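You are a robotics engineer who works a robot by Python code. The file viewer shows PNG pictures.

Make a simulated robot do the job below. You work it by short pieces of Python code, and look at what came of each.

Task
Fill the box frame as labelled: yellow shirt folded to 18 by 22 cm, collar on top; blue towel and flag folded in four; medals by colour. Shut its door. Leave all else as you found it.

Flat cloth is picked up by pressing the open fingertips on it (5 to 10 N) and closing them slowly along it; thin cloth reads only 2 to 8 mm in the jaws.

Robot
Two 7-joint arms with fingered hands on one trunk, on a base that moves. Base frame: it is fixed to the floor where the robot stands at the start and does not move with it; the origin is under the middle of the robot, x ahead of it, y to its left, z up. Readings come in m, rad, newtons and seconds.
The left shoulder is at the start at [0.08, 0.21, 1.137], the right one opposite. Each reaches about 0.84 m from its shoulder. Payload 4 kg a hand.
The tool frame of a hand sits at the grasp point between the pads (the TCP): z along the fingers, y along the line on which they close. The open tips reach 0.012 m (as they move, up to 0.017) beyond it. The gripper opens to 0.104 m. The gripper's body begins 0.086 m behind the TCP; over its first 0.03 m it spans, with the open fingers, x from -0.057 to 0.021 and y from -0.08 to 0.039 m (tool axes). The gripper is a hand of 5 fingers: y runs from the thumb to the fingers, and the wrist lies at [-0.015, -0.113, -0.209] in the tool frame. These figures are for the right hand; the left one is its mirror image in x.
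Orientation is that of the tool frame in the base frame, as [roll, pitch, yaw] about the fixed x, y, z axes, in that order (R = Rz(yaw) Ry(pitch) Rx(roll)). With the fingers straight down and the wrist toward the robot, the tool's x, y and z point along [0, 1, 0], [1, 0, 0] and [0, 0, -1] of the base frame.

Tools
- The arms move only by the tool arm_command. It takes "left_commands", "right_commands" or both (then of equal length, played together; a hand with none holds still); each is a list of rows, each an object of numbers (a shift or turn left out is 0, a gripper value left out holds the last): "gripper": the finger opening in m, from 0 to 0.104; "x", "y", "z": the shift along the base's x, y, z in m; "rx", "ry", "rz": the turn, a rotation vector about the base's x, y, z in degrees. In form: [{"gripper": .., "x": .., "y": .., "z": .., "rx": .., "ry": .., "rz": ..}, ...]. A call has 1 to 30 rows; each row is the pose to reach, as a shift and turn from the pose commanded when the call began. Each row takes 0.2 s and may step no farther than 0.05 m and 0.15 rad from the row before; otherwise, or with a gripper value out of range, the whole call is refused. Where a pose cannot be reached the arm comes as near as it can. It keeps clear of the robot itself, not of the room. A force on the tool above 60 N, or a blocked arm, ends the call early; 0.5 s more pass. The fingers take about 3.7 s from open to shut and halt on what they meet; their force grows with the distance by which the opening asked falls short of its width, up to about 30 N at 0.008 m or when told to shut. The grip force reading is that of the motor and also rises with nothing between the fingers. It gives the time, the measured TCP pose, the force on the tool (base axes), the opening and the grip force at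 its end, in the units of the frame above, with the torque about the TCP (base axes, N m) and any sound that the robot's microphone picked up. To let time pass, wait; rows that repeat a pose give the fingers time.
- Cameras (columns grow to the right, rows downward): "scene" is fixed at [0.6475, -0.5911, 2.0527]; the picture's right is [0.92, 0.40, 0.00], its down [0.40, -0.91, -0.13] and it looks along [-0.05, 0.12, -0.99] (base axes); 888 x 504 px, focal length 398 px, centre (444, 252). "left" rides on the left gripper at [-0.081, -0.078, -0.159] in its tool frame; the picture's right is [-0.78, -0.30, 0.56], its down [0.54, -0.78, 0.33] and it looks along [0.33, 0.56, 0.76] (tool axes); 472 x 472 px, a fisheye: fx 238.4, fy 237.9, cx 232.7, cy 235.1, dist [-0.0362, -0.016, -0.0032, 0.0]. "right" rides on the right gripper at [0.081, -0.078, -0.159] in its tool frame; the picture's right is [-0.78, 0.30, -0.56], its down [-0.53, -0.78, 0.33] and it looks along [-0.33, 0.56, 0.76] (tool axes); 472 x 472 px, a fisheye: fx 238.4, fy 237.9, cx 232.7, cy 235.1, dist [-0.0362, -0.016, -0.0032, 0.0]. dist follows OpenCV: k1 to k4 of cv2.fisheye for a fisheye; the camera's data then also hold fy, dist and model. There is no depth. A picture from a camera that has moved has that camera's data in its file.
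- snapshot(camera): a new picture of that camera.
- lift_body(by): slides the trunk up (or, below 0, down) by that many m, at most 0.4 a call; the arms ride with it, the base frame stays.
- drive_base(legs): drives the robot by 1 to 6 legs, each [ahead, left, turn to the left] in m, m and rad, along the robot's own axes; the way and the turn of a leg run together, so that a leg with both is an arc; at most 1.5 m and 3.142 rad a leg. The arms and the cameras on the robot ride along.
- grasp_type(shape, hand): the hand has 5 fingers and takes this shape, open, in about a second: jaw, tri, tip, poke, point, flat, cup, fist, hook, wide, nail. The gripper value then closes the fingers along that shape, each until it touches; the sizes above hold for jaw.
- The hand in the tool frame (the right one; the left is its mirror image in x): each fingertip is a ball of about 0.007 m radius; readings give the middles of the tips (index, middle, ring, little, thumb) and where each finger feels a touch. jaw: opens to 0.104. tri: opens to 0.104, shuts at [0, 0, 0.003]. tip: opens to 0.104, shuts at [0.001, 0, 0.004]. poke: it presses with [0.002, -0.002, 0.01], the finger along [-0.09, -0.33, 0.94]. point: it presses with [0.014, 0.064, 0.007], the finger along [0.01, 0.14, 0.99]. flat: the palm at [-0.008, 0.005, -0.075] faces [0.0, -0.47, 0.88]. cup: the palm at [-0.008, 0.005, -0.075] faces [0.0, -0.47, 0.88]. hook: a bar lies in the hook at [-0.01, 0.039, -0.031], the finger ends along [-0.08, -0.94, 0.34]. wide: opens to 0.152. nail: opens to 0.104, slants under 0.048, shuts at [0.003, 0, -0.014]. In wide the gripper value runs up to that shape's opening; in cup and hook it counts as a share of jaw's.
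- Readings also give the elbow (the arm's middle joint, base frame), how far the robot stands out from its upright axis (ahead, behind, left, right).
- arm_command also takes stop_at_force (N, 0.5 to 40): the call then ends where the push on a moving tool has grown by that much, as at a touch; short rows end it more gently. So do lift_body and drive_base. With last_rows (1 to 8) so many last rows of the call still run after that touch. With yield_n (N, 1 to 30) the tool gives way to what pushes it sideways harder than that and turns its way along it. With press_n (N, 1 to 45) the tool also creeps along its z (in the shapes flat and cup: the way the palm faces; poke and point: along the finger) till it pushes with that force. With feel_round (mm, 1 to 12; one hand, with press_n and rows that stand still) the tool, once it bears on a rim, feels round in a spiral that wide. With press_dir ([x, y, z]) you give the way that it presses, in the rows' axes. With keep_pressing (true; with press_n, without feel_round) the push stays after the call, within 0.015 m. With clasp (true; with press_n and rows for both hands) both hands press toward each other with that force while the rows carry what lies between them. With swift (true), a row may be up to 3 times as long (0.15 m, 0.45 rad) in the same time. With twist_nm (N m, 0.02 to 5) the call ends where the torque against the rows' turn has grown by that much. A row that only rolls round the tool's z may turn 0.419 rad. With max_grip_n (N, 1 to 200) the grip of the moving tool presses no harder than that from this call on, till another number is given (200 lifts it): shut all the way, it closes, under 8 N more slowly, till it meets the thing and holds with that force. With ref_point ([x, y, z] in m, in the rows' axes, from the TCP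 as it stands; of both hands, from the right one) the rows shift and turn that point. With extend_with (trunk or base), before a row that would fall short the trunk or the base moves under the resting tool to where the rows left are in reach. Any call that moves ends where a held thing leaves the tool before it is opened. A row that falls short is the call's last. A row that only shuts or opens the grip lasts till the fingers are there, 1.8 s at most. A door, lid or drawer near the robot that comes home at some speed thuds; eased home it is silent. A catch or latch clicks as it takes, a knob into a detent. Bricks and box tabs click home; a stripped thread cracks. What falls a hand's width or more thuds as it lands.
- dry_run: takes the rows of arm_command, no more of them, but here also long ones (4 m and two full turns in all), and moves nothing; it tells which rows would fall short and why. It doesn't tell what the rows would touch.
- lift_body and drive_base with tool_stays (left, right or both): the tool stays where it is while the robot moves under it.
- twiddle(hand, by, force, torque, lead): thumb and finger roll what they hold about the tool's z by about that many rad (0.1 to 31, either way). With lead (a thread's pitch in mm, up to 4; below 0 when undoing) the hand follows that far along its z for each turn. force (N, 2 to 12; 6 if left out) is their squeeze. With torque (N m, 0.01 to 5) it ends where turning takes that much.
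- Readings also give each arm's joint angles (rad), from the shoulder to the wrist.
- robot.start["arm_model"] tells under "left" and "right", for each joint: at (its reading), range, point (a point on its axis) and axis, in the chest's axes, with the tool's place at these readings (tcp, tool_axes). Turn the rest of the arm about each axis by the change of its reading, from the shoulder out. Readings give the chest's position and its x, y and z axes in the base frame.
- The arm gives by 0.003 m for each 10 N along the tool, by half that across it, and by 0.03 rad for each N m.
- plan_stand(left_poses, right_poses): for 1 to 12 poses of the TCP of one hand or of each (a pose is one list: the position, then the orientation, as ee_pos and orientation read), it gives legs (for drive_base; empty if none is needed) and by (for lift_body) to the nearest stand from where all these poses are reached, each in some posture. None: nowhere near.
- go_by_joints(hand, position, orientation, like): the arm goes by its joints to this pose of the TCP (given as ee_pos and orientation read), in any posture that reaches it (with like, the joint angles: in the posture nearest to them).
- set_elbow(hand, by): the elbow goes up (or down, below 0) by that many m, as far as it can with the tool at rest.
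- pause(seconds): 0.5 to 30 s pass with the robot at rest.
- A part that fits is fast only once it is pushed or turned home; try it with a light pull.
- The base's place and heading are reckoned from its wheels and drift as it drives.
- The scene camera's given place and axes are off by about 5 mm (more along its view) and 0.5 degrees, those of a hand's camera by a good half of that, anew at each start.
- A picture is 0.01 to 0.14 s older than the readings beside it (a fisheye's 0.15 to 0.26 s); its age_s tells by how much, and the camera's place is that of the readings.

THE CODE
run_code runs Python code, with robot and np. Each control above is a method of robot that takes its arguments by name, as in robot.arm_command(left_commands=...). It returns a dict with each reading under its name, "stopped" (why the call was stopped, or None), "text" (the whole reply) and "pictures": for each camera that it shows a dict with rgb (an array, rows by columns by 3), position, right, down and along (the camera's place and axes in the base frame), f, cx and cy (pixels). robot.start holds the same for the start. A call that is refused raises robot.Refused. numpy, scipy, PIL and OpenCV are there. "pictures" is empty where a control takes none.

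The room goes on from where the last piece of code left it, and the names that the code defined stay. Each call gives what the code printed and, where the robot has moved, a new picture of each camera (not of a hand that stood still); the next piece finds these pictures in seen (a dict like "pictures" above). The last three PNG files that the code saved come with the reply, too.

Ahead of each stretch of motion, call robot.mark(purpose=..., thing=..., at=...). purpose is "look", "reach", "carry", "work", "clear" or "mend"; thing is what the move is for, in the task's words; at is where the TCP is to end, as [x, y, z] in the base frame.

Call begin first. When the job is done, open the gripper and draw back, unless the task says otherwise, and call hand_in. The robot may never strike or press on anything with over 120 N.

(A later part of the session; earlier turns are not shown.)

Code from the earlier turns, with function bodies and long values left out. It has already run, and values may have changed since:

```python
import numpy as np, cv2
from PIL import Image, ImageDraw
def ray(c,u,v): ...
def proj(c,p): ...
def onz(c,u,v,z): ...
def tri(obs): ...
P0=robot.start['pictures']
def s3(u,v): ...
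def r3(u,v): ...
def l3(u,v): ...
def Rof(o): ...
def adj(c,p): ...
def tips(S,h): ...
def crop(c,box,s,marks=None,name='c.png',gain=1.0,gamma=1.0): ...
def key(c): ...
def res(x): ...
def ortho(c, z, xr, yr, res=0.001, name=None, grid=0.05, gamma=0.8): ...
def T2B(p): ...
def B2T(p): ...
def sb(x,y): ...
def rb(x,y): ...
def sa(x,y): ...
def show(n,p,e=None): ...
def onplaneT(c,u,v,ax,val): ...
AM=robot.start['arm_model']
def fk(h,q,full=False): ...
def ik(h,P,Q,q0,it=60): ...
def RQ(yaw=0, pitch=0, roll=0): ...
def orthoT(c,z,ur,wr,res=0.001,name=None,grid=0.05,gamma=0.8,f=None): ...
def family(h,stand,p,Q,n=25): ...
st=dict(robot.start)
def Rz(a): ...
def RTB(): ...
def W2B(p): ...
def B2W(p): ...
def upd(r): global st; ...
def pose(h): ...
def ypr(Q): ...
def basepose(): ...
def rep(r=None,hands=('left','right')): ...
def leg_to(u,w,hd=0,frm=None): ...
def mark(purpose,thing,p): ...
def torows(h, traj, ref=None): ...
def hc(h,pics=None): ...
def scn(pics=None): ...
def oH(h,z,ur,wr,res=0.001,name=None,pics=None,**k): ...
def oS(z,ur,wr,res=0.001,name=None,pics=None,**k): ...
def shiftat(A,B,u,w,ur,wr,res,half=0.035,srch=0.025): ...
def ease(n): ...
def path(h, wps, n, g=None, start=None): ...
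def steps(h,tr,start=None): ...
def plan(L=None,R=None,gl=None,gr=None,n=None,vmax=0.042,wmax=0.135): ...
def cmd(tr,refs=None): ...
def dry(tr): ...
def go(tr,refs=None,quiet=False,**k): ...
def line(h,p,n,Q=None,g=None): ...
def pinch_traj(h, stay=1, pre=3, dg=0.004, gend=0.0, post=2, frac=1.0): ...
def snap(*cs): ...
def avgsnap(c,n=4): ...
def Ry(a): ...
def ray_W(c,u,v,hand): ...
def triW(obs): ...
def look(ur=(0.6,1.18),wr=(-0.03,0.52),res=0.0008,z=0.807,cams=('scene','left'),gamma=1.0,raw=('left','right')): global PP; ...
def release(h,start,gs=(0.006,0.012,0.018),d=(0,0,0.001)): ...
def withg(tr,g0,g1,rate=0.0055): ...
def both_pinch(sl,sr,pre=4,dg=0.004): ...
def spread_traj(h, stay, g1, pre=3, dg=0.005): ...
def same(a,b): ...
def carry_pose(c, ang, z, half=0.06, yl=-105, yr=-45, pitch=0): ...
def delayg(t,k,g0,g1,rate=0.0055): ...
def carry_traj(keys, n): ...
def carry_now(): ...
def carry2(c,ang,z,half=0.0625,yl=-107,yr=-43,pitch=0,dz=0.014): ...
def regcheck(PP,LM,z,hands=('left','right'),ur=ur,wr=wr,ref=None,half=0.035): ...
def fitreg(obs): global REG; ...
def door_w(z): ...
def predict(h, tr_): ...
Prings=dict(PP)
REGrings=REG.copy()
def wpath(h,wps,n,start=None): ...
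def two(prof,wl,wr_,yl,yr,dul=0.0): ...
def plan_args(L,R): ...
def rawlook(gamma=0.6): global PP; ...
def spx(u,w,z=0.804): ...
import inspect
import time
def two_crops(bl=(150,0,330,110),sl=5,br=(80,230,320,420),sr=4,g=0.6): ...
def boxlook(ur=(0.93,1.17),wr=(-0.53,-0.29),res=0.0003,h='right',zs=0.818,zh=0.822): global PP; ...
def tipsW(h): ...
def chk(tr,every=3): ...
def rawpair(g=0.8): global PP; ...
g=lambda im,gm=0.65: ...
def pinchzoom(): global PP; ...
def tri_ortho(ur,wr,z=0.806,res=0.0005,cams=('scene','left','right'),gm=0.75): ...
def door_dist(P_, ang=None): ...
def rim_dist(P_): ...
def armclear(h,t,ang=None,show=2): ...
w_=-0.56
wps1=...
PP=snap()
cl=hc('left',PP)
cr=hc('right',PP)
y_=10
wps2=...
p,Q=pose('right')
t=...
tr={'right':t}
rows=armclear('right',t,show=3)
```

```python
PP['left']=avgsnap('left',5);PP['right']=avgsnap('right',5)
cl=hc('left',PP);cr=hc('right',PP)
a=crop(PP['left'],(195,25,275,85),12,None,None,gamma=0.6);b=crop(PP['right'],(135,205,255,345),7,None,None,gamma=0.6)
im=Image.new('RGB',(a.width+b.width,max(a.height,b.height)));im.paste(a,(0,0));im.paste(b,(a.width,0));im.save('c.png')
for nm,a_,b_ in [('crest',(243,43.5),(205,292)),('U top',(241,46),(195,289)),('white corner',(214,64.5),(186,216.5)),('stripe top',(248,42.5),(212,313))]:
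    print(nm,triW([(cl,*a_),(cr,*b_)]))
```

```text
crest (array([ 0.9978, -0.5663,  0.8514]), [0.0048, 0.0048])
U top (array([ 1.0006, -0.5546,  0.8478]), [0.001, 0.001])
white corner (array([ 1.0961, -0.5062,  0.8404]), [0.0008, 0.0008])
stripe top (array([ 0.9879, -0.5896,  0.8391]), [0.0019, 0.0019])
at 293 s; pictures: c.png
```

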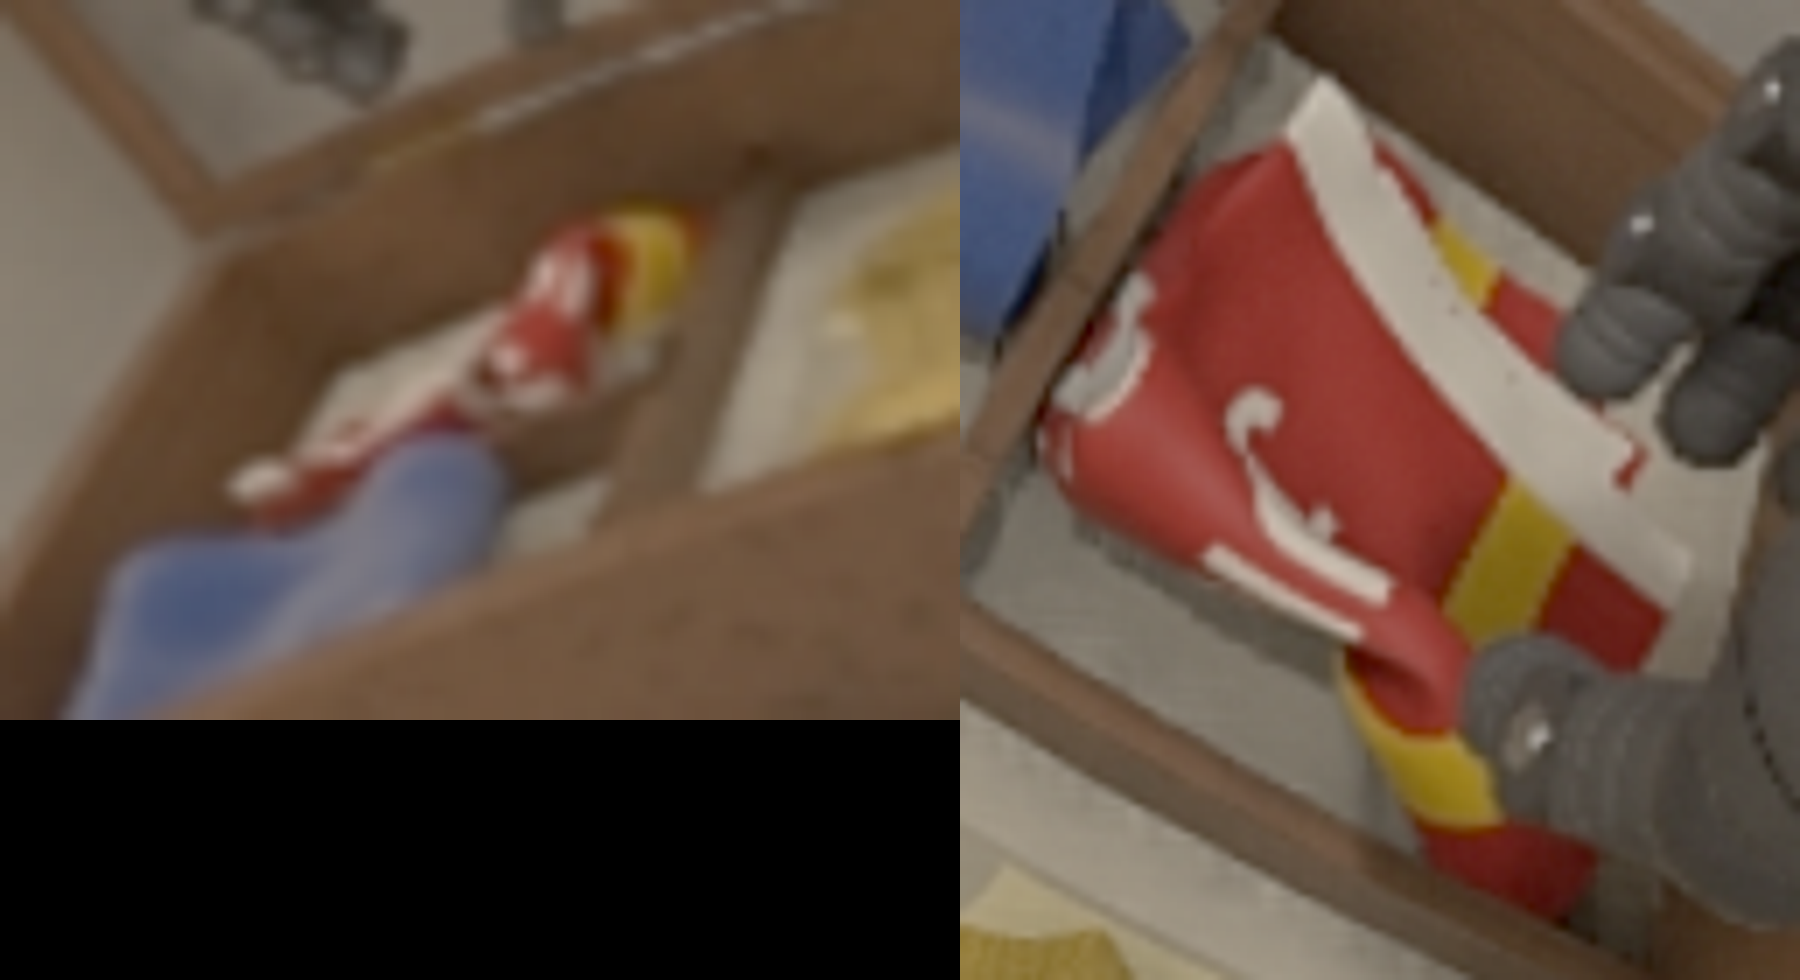

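```python
Qp=Ry(7)@RQ(0)
tr=plan(R=[((0.995,-0.553,0.885),Qp),((0.999,-0.555,0.836),Qp)],gr=0.0,vmax=0.018)
rows=armclear('right',tr['right'],show=4)
assert min(x[0] for x in rows)>0.008
mark('work','flag',(1.013,-0.555,0.832))
r=go(tr,quiet=True)
p,Q=pose('right')
t=[(p,Q,None)]*4+line('right',(1.013,-0.555,p[2]),4)
r=go({'right':t},press_n=4.5,press_dir=[0,0,-1])
tr=plan(R=[((1.008,-0.553,0.865),Qp),((0.96,-0.51,0.95),Ry(6)@RQ(0))],gr=0.03,vmax=0.025)
rows=armclear('right',tr['right'],show=4)
assert min(x[0] for x in rows)>0.008
mark('clear','flag',(0.96,-0.51,0.95))
r=go(tr)
boxlook((0.93,1.17),(-0.69,-0.45))
two_crops((170,0,310,100),6,(110,150,350,400),4)
```

```text
door 0.020 rim 0.144 [ 0.54 -0.63  1.06] [ 0.83 -0.56  1.11] [ 0.97  1.15 -1.27  1.24  0.92 -0.89  0.19] 0.0000
door 0.028 rim 0.126 [ 0.56 -0.61  1.05] [ 0.86 -0.57  1.05] [ 0.87  1.1  -1.29  1.02  0.94 -0.78  0.13] 0.0000
door 0.032 rim 0.108 [ 0.56 -0.61  1.04] [ 0.86 -0.57  1.03] [ 0.85  1.06 -1.29  0.97  0.93 -0.73  0.1 ] 0.0002
stopped: None t 297.1
  > right joints allow a turn about the tool's z of: [1.571, -0.873]
right [ 1.0125 -0.5546  0.8235] [-0.   6.8  0.5] F [0.9 0.5 0.1] g 0.0 30.3 el [ 0.57 -0.6   1.04] q [ 0.8   1.06 -1.27  0.89  0.96 -0.7   0.06]
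base [ 0.329 -0.192 -0.043] chest z 1.1906
door 0.035 rim 0.108 [ 0.58 -0.6   1.04] [ 0.87 -0.57  1.03] [ 0.8   1.08 -1.26  0.9   0.97 -0.72  0.06] 0.0001
door 0.021 rim 0.144 [ 0.56 -0.62  1.07] [ 0.85 -0.55  1.11] [ 0.89  1.17 -1.26  1.16  0.92 -0.93  0.22] 0.0000
door 0.018 rim 0.153 [ 0.55 -0.63  1.08] [ 0.83 -0.53  1.15] [ 0.94  1.2  -1.26  1.37  0.89 -1.07  0.36] 0.0000
stopped: None t 299.1
  > right joints allow a turn about the tool's z of: [2.269, -1.571]
right [ 0.9603 -0.51    0.9504] [-0.2  6.1 -0.3] F [ 0.8 -1.5 -2.4] g 0.0283 0.0 el [ 0.55 -0.64  1.07] q [ 0.94  1.19 -1.25  1.39  0.87 -1.08  0.37]
base [ 0.329 -0.192 -0.043] chest z 1.1907
at 299 s; pictures: scene, right, o.png, c.png
```

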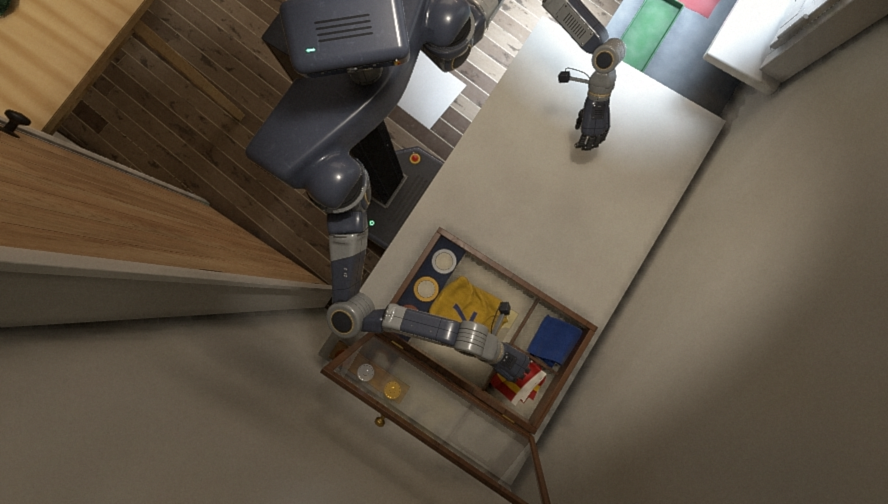

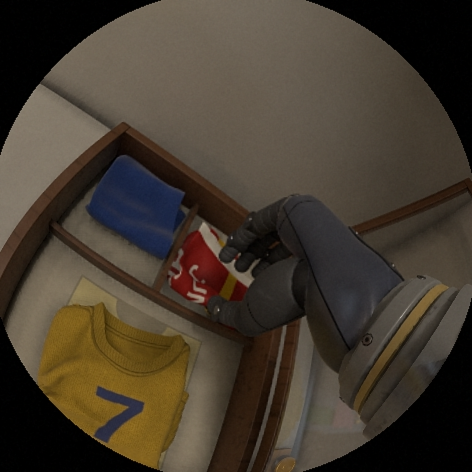

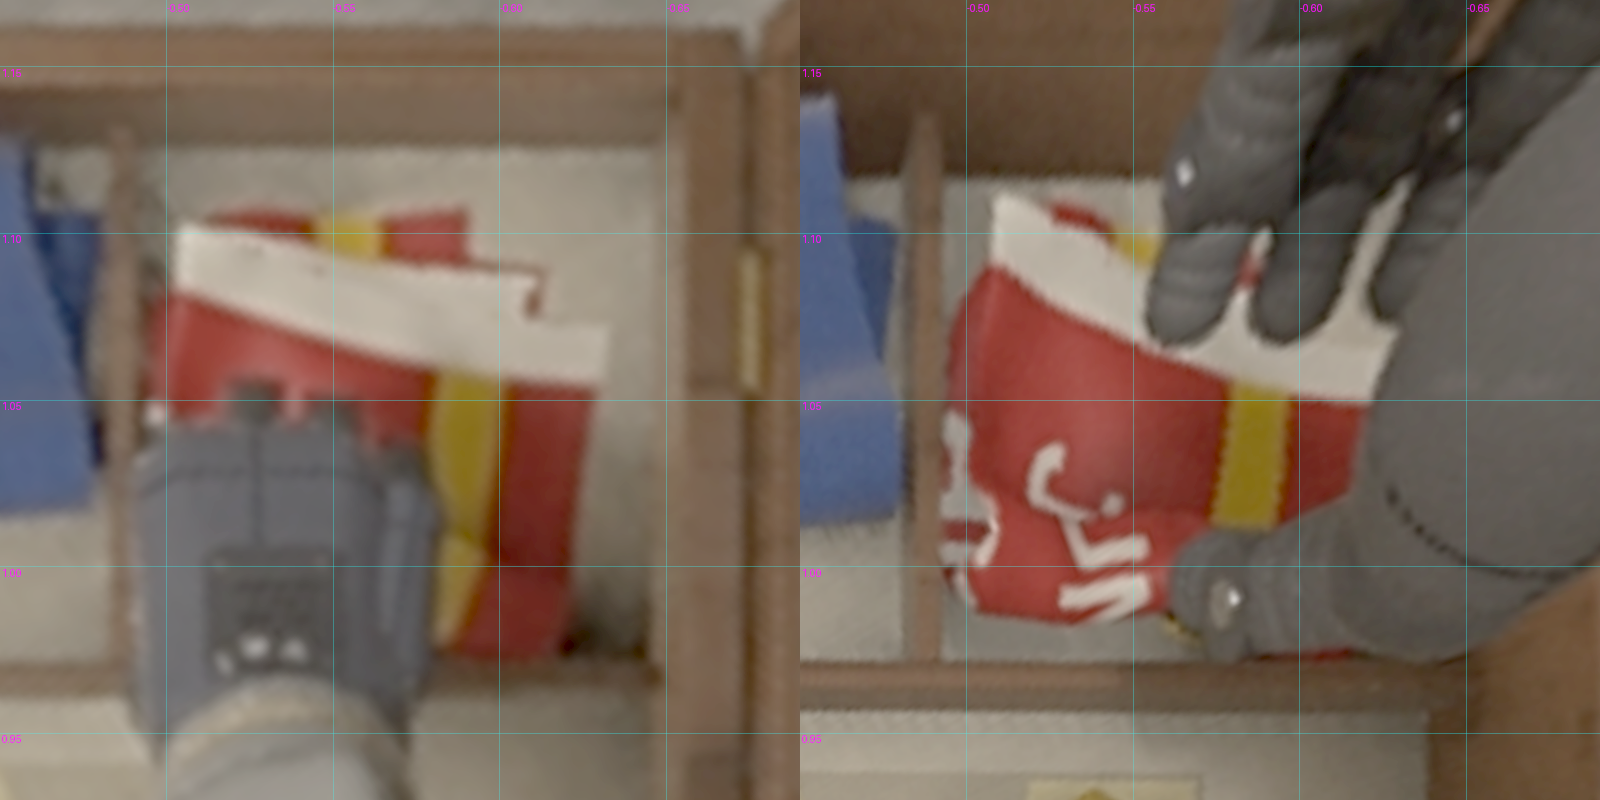

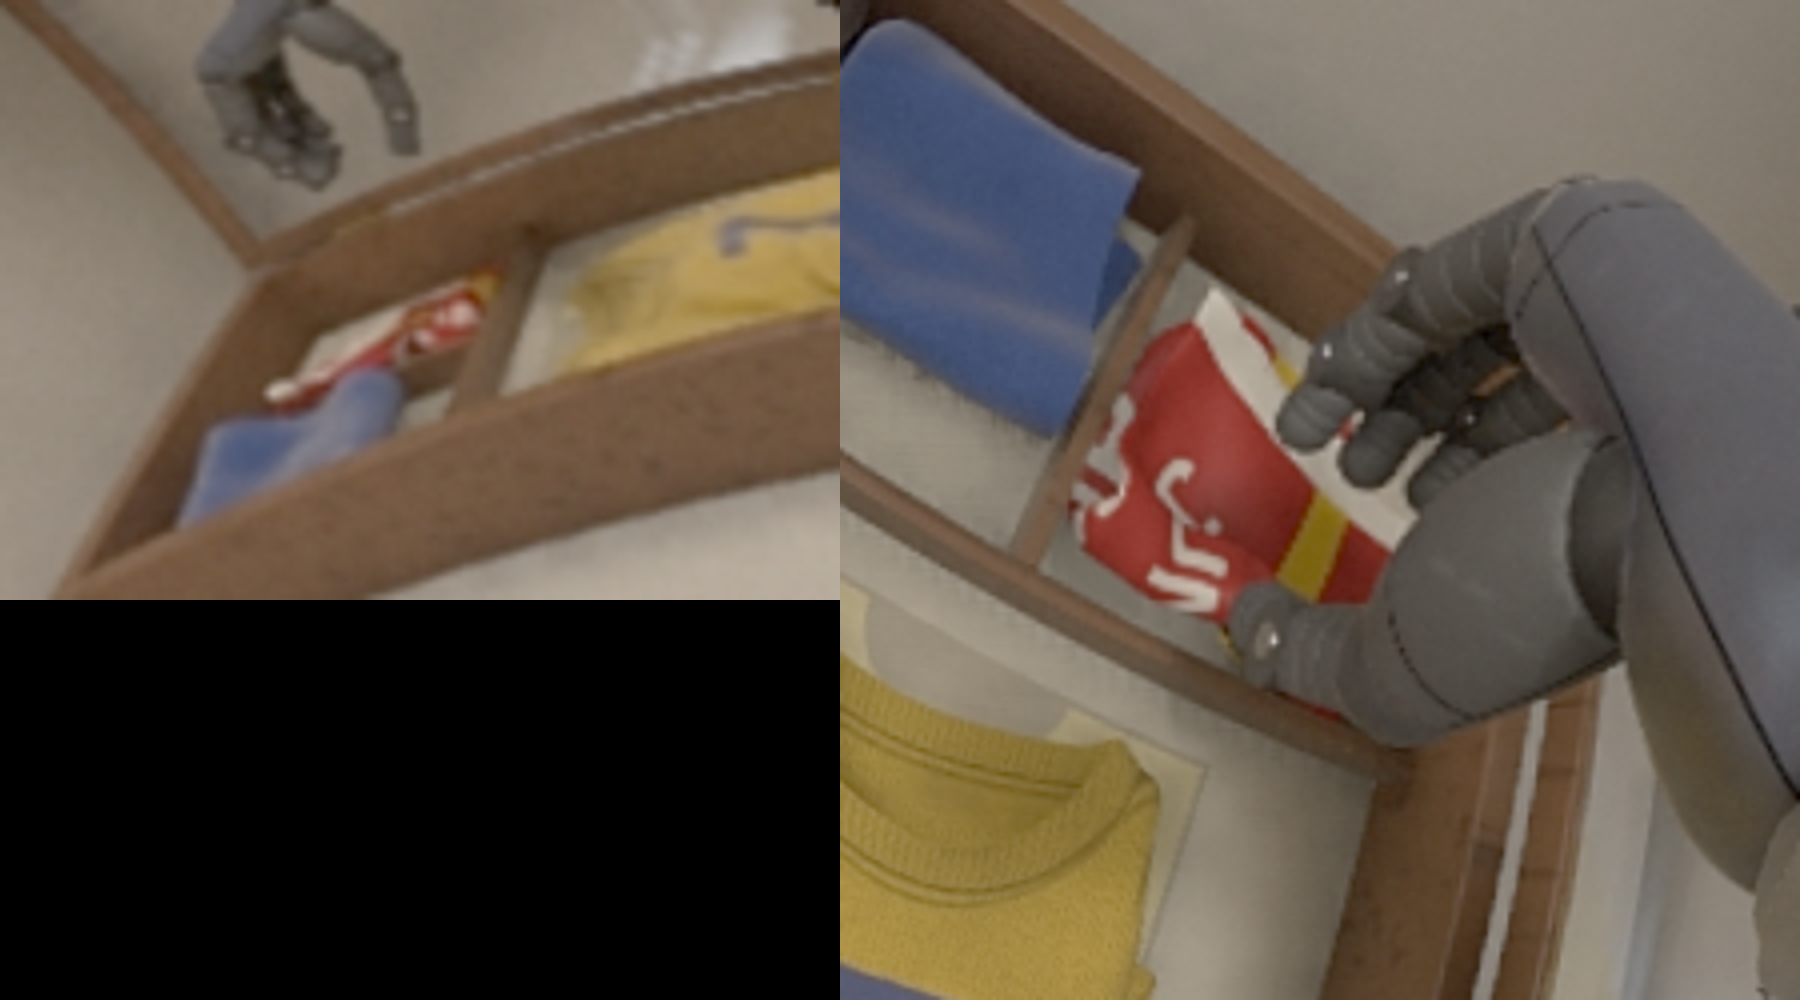

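```python
S=avgsnap('scene',10)
a=crop(S,(310,325,420,435),8,None,None,gamma=0.6);b=crop(P0['scene'],(310,325,420,435),8,None,None,gamma=0.6)
Image.fromarray(np.hstack([np.array(a),np.array(b)])).save('c.png')
print(Prings.keys(),REGrings)
Image.fromarray(np.hstack([np.array(crop(Prings[h],(0,0,472,472),2,None,None,gamma=0.7)) for h in ('left','right') if h in Prings])).save('b.png')
```

```text
dict_keys(['scene', 'left', 'right']) [ 0.0034 -0.0017 -0.0063]
at 299 s; pictures: c.png, b.png
```

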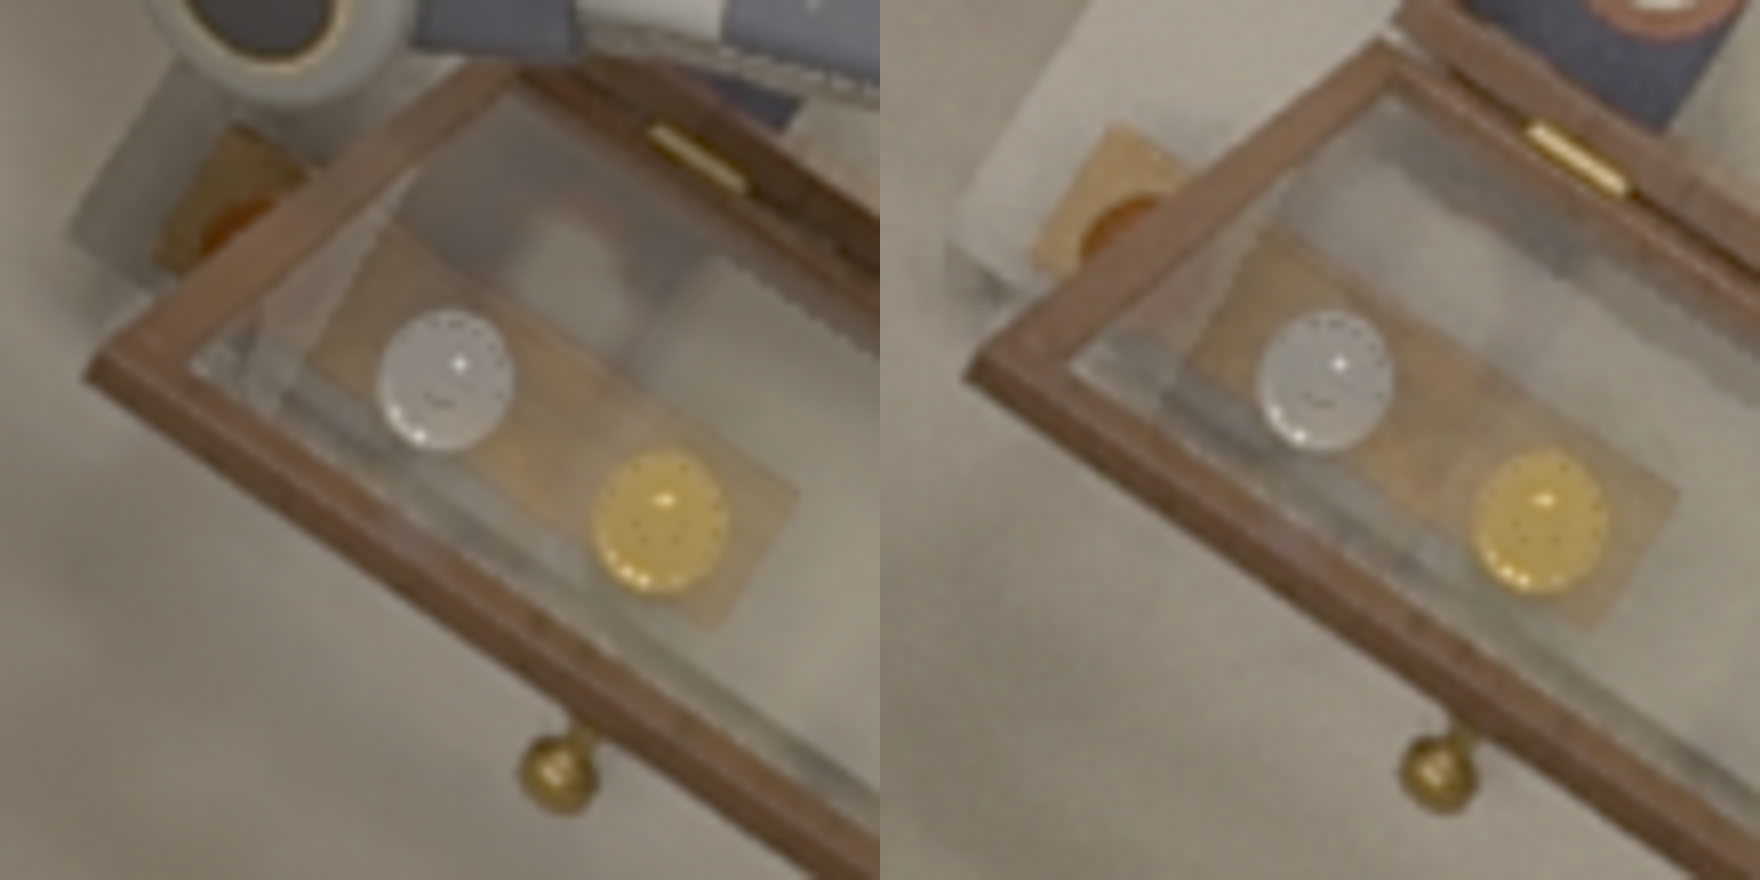

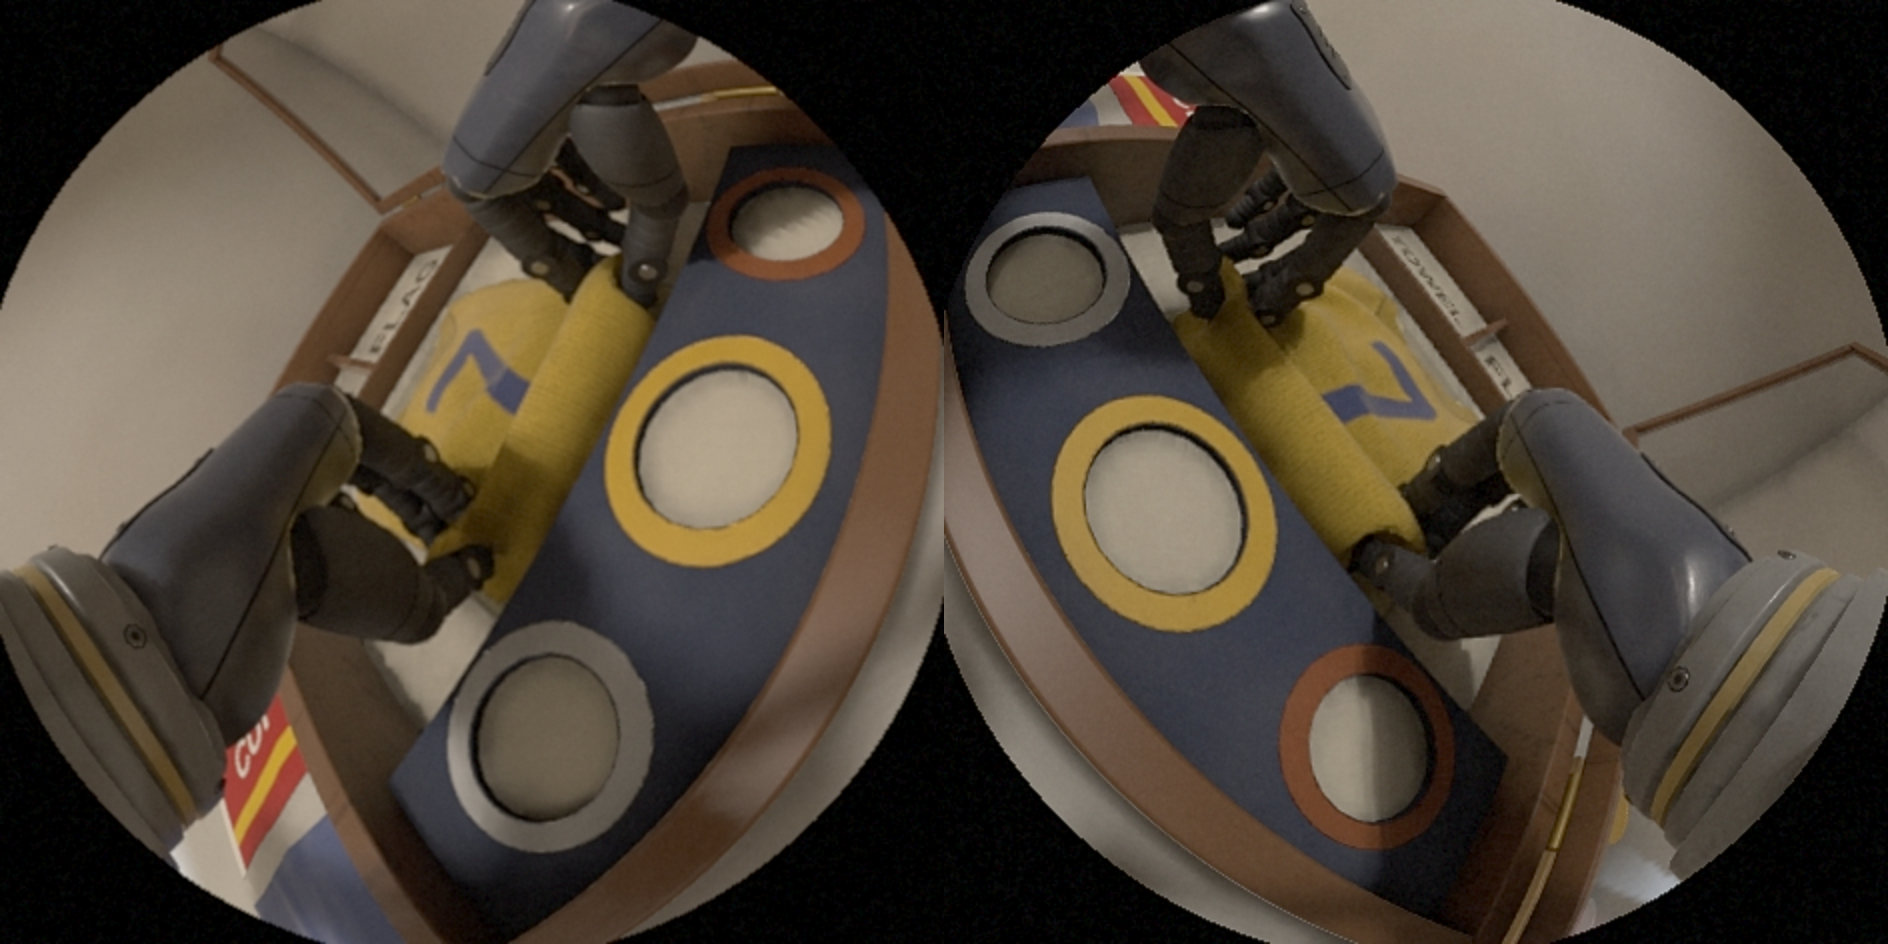

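```python
PP={'scene':S}
p,Q=pose('right');Wr=p+Q@[-0.015,-0.113,-0.209];Cm=p+Q@[0.081,-0.078,-0.159];print(Wr,Cm,B2W(st['right_elbow']))
a=oS(Wr[2],(0.72,1.02),(-0.62,-0.38),0.0004,pics=PP)[0];b=oS(1.07,(0.42,0.72),(-0.74,-0.50),0.0004,pics=PP)[0]
pl,Ql=pose('left');Wl=pl+Ql@[0.015,-0.113,-0.209];print(Wl,pl+Ql@[-0.081,-0.078,-0.159])
c=oS(Wl[2],(0.60,0.90),(0.10,0.34),0.0004,pics=PP)[0]
Image.fromarray((255*(np.hstack([np.array(a),np.array(b),np.array(c)])/255.)**0.7).astype(np.uint8)).save('o.png')
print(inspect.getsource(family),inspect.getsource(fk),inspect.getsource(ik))
```

```text
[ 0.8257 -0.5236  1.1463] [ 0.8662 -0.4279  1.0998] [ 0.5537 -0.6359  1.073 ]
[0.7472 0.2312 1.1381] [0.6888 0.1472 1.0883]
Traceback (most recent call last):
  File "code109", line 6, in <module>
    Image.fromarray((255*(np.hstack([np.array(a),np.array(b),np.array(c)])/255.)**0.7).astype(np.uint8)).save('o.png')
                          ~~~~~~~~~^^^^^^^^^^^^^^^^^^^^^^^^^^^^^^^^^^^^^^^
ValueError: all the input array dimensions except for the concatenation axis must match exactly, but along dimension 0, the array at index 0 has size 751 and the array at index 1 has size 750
at 299 s; pictures: none, as the robot has not moved
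```

```python
def hs(ims,gm=0.7,name='o.png'):
    ims=[np.array(i) for i in ims];H=min(i.shape[0] for i in ims)
    Image.fromarray((255*(np.hstack([i[:H] for i in ims])/255.)**gm).astype(np.uint8)).save(name)
hs([a,b,c])
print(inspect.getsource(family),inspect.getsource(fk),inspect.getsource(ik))
```

```text
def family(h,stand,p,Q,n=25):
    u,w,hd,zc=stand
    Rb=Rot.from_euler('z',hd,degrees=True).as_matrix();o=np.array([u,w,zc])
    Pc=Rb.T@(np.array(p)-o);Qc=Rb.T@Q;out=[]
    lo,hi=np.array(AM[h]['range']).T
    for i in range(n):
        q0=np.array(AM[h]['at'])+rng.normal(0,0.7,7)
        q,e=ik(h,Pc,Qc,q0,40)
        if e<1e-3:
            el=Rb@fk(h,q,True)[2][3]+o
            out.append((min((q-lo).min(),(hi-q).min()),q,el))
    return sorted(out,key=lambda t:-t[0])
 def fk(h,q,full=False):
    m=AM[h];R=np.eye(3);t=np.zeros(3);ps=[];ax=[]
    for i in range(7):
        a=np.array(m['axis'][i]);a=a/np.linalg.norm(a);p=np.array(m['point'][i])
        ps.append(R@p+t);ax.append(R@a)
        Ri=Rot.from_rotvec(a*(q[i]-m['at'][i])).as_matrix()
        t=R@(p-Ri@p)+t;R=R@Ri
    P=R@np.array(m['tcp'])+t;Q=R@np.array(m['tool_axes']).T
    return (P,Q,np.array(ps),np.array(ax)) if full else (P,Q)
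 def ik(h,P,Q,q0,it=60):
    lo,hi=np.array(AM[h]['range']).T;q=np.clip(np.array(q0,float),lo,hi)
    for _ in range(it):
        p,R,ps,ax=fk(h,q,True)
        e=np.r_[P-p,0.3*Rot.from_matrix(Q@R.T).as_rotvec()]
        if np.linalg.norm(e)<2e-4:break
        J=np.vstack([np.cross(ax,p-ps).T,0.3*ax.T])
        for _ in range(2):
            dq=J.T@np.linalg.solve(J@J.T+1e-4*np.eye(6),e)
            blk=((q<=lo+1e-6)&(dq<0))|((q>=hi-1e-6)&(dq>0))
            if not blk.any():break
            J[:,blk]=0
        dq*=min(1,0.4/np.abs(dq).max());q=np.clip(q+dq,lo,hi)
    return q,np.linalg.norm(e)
at 299 s; pictures: o.png
```

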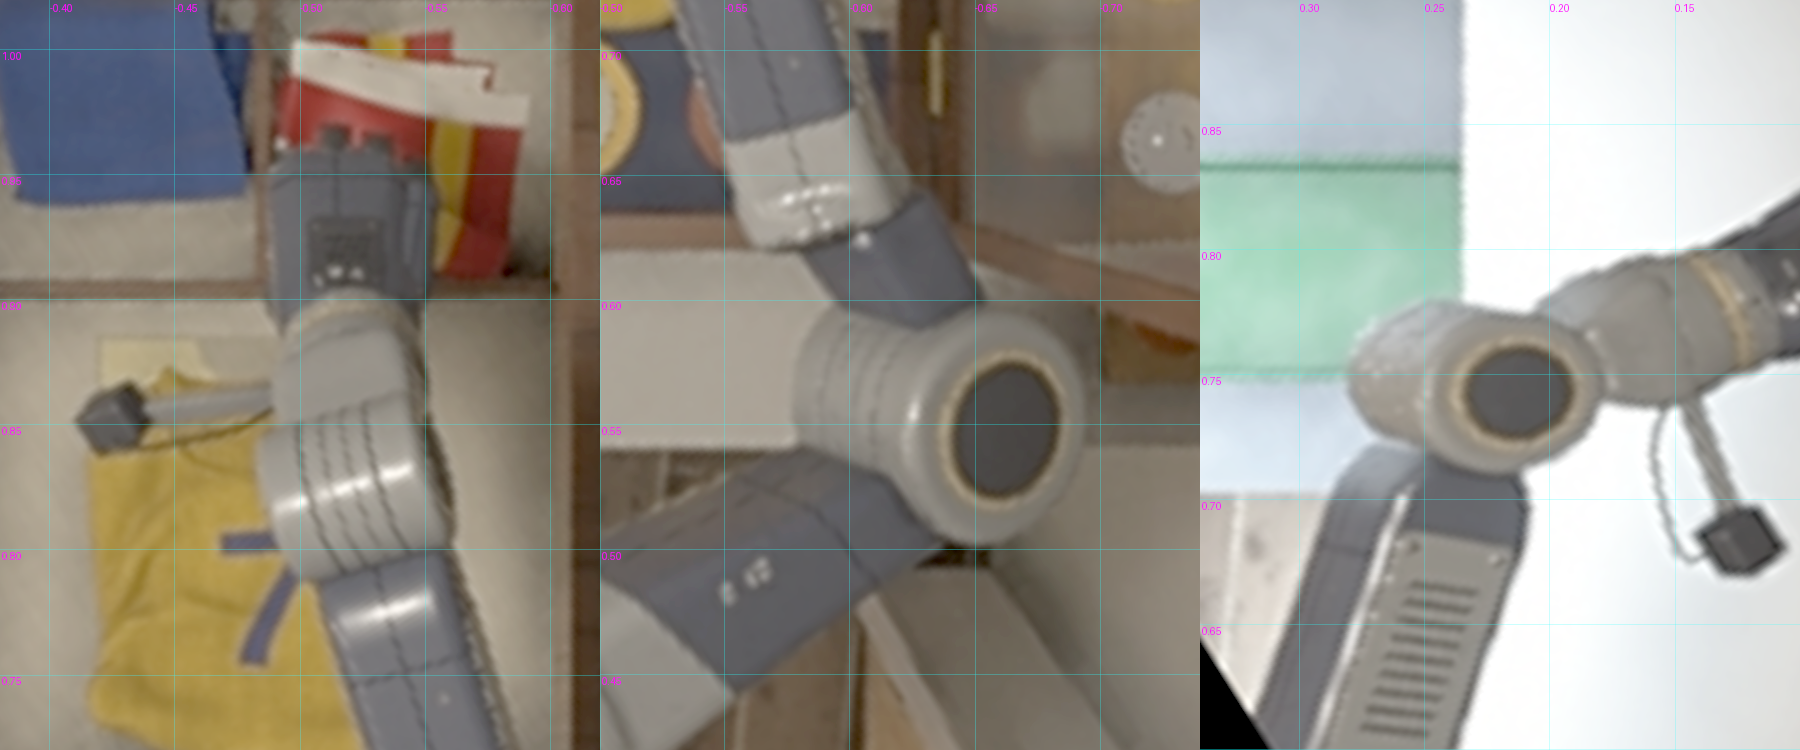

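```python
def predict2(h,tr_,q=None,dz=0.0,du=0.0,dw=0.0):
    o=np.array(st['chest position'])+[0,0,dz]+RTB()@[du,dw,0];A=np.array(st['chest axes']).T;q=np.array(st[h+'_joint angles']) if q is None else q;out=[]
    for p,Q,_ in tr_:
        q,e=ik(h,A.T@(W2B(p)-o),A.T@RTB()@Q,q);ps=fk(h,q,True)[2]
        out.append((B2W(o+A@ps[3]),B2W(o+A@ps[5]),e,q.copy()))
    return out
WALL=-0.85
def frame_dist(P_): return np.hypot(max(P_[0]-0.25,0),max(P_[1]+0.72,0))
def handpts(p,Q,g=0.075):
    y=0.04+0.33*g
    L=[((0.081,-0.078,-0.159),0.018),((0.035,-0.078,-0.159),0.008),((-0.015,-0.07,-0.153),0.036),((-0.015,-0.092,-0.18),0.036),((-0.015,-0.113,-0.209),0.045),
       ((0.009,0.02,-0.085),0.015),((-0.043,0.02,-0.085),0.015),((0.0,-0.04,-0.115),0.022),((-0.036,-0.04,-0.115),0.022),((0.003,-0.04,-0.06),0.02),
       ((0.008,y-0.01,-0.035),0.01),((-0.046,y-0.012,-0.045),0.009),((0.006,g/2+0.007,0.003),0.007),((-0.043,g/2+0.007,-0.015),0.007),((0,-g/2-0.008,0.002),0.008)]
    return [(p+Q@np.array(a),r_) for a,r_ in L]
def clear2(t,P_,ang=None,show=2,g=0.075):
    rows=[]
    for (E,Wr,e,q),(p,Q,_) in zip(P_,t):
        pts=list(zip([E+(Wr-E)*s for s in np.linspace(0,1,9)],[0.06,0.05,0.04,0.04,0.04,0.04,0.038,0.04,0.045]))+handpts(p,Q,g)
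        rows.append((min(door_dist(x,ang)-r_-0.012 for x,r_ in pts),min(x[1]-WALL-r_ for x,r_ in pts),min(frame_dist(x)-r_ for x,r_ in pts),p,E,q,e))
    if show:
        for x in rows[::show]+[rows[-1]]: print('door %.3f wall %.3f frame %.3f'%x[:3],x[3].round(2),'el',x[4].round(2),x[5].round(2),'%.4f'%x[6])
    return rows
for dz in (0.15,0.2):
    p,Q=pose('right');s0=(p+[0,0,dz],Q)
    t=wpath('right',[((0.70,-0.51,1.05),RQ(0)),((0.535,-0.57,1.0),RQ(0)),((0.495,-0.68,0.98),RQ(-3)),((0.525,-0.755,0.95),RQ(-5)),((0.56,-0.785,0.85),RQ(-5))],26,start=s0)
    print(dz);_=clear2(t,predict2('right',t,dz=dz),show=3)
```

```text
0.15
door 0.029 wall 0.153 frame 0.245 [ 0.95 -0.51  1.1 ] el [ 0.54 -0.64  1.22] [ 0.98  1.17 -1.26  1.43  0.86 -1.1   0.38] 0.0000
door 0.051 wall 0.141 frame 0.195 [ 0.88 -0.51  1.09] el [ 0.49 -0.65  1.2 ] [ 1.16  1.1  -1.32  1.67  0.83 -1.17  0.41] 0.0000
door 0.092 wall 0.140 frame 0.125 [ 0.8  -0.51  1.07] el [ 0.42 -0.65  1.18] [ 1.43  1.   -1.44  1.95  0.8  -1.24  0.4 ] 0.0000
door 0.124 wall 0.168 frame 0.059 [ 0.7  -0.51  1.05] el [ 0.32 -0.62  1.16] [ 1.87  0.91 -1.68  2.21  0.79 -1.25  0.29] 0.0000
door 0.090 wall 0.132 frame 0.030 [ 0.58 -0.54  1.02] el [ 0.31 -0.66  1.46] [ 1.87  1.93 -2.54  2.32 -0.29 -0.3   1.79] 0.0001
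door 0.030 wall 0.148 frame 0.045 [ 0.51 -0.61  0.99] el [ 0.32 -0.64  1.5 ] [ 1.87  2.05 -2.57  2.18 -1.53 -0.4   2.96] 0.0563
door 0.023 wall 0.078 frame 0.019 [ 0.5  -0.71  0.97] el [ 0.31 -0.67  1.43] [ 1.87  1.81 -2.57  1.94 -1.77 -0.08  3.  ] 0.1392
door 0.055 wall 0.022 frame 0.012 [ 0.54 -0.77  0.93] el [ 0.31 -0.68  1.39] [ 1.87  1.67 -2.57  1.67 -1.65 -0.07  3.  ] 0.0757
door 0.072 wall 0.006 frame 0.009 [ 0.56 -0.78  0.87] el [ 0.31 -0.68  1.33] [ 1.87  1.48 -2.57  1.46 -1.68 -0.06  3.  ] 0.0595
door 0.075 wall 0.005 frame 0.010 [ 0.56 -0.79  0.85] el [ 0.31 -0.68  1.32] [ 1.87  1.43 -2.57  1.41 -1.69 -0.07  3.  ] 0.0588
0.2
door 0.039 wall 0.154 frame 0.245 [ 0.95 -0.51  1.14] el [ 0.54 -0.64  1.27] [ 0.98  1.17 -1.27  1.43  0.85 -1.09  0.37] 0.0000
door 0.060 wall 0.145 frame 0.194 [ 0.89 -0.51  1.12] el [ 0.49 -0.64  1.24] [ 1.16  1.06 -1.35  1.64  0.8  -1.13  0.4 ] 0.0000
door 0.102 wall 0.151 frame 0.125 [ 0.8  -0.51  1.09] el [ 0.42 -0.64  1.21] [ 1.45  0.93 -1.51  1.89  0.72 -1.16  0.37] 0.0000
door 0.124 wall 0.155 frame 0.046 [ 0.71 -0.51  1.05] el [ 0.31 -0.64  1.23] [ 1.87  0.98 -1.89  2.12  0.68 -1.02  0.38] 0.0000
door 0.093 wall 0.111 frame 0.012 [ 0.59 -0.54  1.02] el [ 0.31 -0.68  1.44] [ 1.87  1.68 -2.57  2.21 -0.15 -0.37  1.52] 0.0025
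door 0.032 wall 0.119 frame 0.018 [ 0.51 -0.6   0.99] el [ 0.31 -0.67  1.48] [ 1.87  1.8  -2.57  2.   -0.13 -0.05  1.58] 0.0711
door 0.023 wall 0.081 frame 0.011 [ 0.5  -0.71  0.97] el [ 0.31 -0.68  1.43] [ 1.87  1.63 -2.57  1.84 -1.89 -0.03  3.  ] 0.1511
door 0.055 wall 0.023 frame 0.009 [ 0.54 -0.77  0.93] el [ 0.31 -0.68  1.39] [ 1.87  1.52 -2.57  1.55 -1.74 -0.06  3.  ] 0.0758
door 0.072 wall 0.006 frame 0.013 [ 0.56 -0.78  0.87] el [ 0.31 -0.68  1.34] [ 1.87  1.34 -2.57  1.33 -1.75 -0.07  3.  ] 0.0610
door 0.075 wall 0.005 frame 0.018 [ 0.56 -0.78  0.85] el [ 0.31 -0.68  1.32] [ 1.85  1.29 -2.57  1.27 -1.76 -0.08  3.  ] 0.0620
at 299 s; pictures: none, as the robot has not moved
```

```python
def predS(h,stand,t,q):
    u,w,hd,zc=stand;Rb=Rz(np.radians(hd));o=np.array([u,w,zc]);out=[]
    for p,Q,_ in t:
        q,e=ik(h,Rb.T@(p-o),Rb.T@Q,q,25);ps=fk(h,q,True)[2]
        out.append((o+Rb@ps[3],o+Rb@ps[5],e,q.copy()))
    return out
lo,hi=np.array(AM['right']['range']).T
MED={'bronze':np.array([0.56,-0.787,0.842]),'silver':np.array([0.647,-0.788,0.842]),'gold':np.array([0.741,-0.787,0.842])}
RING={'bronze':np.array([0.663,-0.584,0.85]),'silver':np.array([0.663,-0.386,0.85]),'gold':np.array([0.663,-0.485,0.85])}
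up=lambda p,d:p+np.array([0,0,d])
GATE=[((0.53,-0.62,0.93),RQ(5)),((0.505,-0.69,0.92),RQ(-2)),((0.53,-0.765,0.90),RQ(-5))]
def seq(start):
    segs=[]
    def add(wps,n):
        nonlocal start
        t=wpath('right',wps,n,start=start);segs.append(t);start=t[-1][:2]
    add([((0.66,-0.53,0.97),RQ(0))]+GATE+[(MED['bronze'],RQ(-5))],14)
    for k,nx,y in [('bronze','silver',20),('silver','gold',25),('gold',None,25)]:
        add([(up(MED[k],0.04),RQ(-5))]+GATE[::-1]+[(up(RING[k],0.06),RQ(y)),(RING[k],RQ(y))],14)
        if nx: add([(up(RING[k],0.06),RQ(y))]+GATE+[(up(MED[nx],0.04),RQ(-5)),(MED[nx],RQ(-5))],14)
    return segs
def score(stand,verbose=False):
    q=np.array(st['right_joint angles']);u,w,hd,zc=stand;Rb=Rz(np.radians(hd));P_,Q_=fk('right',q)
    segs=seq((np.array([u,w,zc])+Rb@P_,Rb@Q_));t=sum(segs,[]);P_=predS('right',stand,t,q)
    q_=np.array([x[3] for x in P_]);marg=np.minimum(q_-lo,hi-q_).min(0)
    d=[];
    for (E,Wr,e,_),_2 in zip(P_,t):
        pts=list(zip([E+(Wr-E)*s for s in np.linspace(0,1,7)],[0.06,0.045,0.04,0.04,0.04,0.04,0.045]))
        d.append((min(door_dist(x,92)-r_-0.012 for x,r_ in pts),min(x[1]-WALL-r_ for x,r_ in pts[:-1]),min(frame_dist(x)-r_ for x,r_ in pts),E[2]))
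    d=np.array(d)
    return max(x[2] for x in P_),marg.min(),int(marg.argmin()),d.min(0),np.abs(q_[:,5]).min(),q_[:,3].min()
import itertools
t0=time.time();resS=[]
for u,w,hd,zc in itertools.product((0.14,0.22,0.30),(-0.20,-0.28),(0,-20,-40),(1.19,1.30)):
    s=score((u,w,hd,zc));resS.append(((u,w,hd,zc),s))
    if s[0]<0.002: print((u,w,hd,zc),'marg %.2f j%d'%s[1:3],'door,wall,frame,elz',s[3].round(3),'|q6| %.2f q4 %.2f'%s[4:])
print(time.time()-t0)
```

```text
(0.14, -0.2, 0, 1.19) marg 0.01 j0 door,wall,frame,elz [-0.007  0.038 -0.015  0.983] |q6| 0.91 q4 0.42
(0.14, -0.28, 0, 1.19) marg 0.01 j0 door,wall,frame,elz [-0.007  0.028 -0.06   0.958] |q6| 0.96 q4 0.86
(0.14, -0.28, 0, 1.3) marg 0.00 j0 door,wall,frame,elz [-0.007  0.002 -0.06   1.107] |q6| 0.16 q4 0.54
(0.14, -0.28, -20, 1.19) marg 0.34 j3 door,wall,frame,elz [-0.007  0.02  -0.06   1.031] |q6| 0.80 q4 0.37
(0.22, -0.2, 0, 1.19) marg 0.00 j0 door,wall,frame,elz [-0.007  0.043 -0.005  0.907] |q6| 1.12 q4 0.89
(0.22, -0.2, 0, 1.3) marg 0.00 j0 door,wall,frame,elz [-0.007  0.032 -0.042  1.107] |q6| 0.01 q4 0.58
(0.22, -0.2, -20, 1.19) marg 0.27 j0 door,wall,frame,elz [-0.019  0.033 -0.036  1.018] |q6| 0.87 q4 0.55
(0.22, -0.28, 0, 1.19) marg 0.00 j0 door,wall,frame,elz [-0.016  0.014 -0.06   1.026] |q6| 0.00 q4 1.22
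(0.22, -0.28, 0, 1.3) marg 0.00 j0 door,wall,frame,elz [-0.014  0.001 -0.06   1.102] |q6| 0.00 q4 0.97
(0.22, -0.28, -20, 1.19) marg 0.26 j0 door,wall,frame,elz [-0.029  0.019 -0.06   1.013] |q6| 0.88 q4 0.94
(0.22, -0.28, -20, 1.3) marg 0.19 j0 door,wall,frame,elz [-0.028  0.015 -0.06   1.082] |q6| 0.55 q4 0.64
(0.22, -0.28, -40, 1.19) marg 0.29 j3 door,wall,frame,elz [-0.007  0.019 -0.06   1.036] |q6| 0.80 q4 0.33
(0.3, -0.2, -20, 1.19) marg 0.00 j0 door,wall,frame,elz [-0.033  0.037 -0.01   0.949] |q6| 1.01 q4 0.97
(0.3, -0.2, -20, 1.3) marg 0.00 j0 door,wall,frame,elz [-0.03   0.032 -0.05   1.095] |q6| 0.32 q4 0.68
(0.3, -0.2, -40, 1.19) marg 0.46 j3 door,wall,frame,elz [-0.007  0.035 -0.026  1.023] |q6| 0.87 q4 0.50
(0.3, -0.28, -20, 1.19) marg 0.01 j0 door,wall,frame,elz [-0.051 -0.013 -0.06   1.035] |q6| 0.28 q4 1.28
(0.3, -0.28, -20, 1.3) marg 0.01 j0 door,wall,frame,elz [-0.048 -0.008 -0.06   1.046] |q6| 0.21 q4 1.03
(0.3, -0.28, -40, 1.19) marg 0.42 j3 door,wall,frame,elz [-0.007  0.019 -0.06   1.018] |q6| 0.87 q4 0.91
(0.3, -0.28, -40, 1.3) marg 0.56 j2 door,wall,frame,elz [-0.007  0.02  -0.06   1.09 ] |q6| 0.53 q4 0.60
3.4739670753479004
at 299 s; pictures: none, as the robot has not moved
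```

```python
crop(P0['scene'],(130,150,400,370),6,None,'c.png',gamma=0.6)
cs=scn(P0)
for x,y in [(337,288),(333,291),(326,305),(345,290),(330,283)]:
    print((x,y),onplaneT(cs,x,y,2,0.0).round(3))
print('cam',ray_W(cs,444,252,False)[0])
```

```text
(337, 288) [ 0.228 -0.734  0.   ]
(333, 291) [ 0.219 -0.758  0.   ]
(326, 305) [ 0.23  -0.836  0.   ]
(345, 290) [ 0.268 -0.72   0.   ]
(330, 283) [ 0.183 -0.732  0.   ]
cam [ 0.7348 -0.4798  2.0448]
at 299 s; pictures: c.png
```

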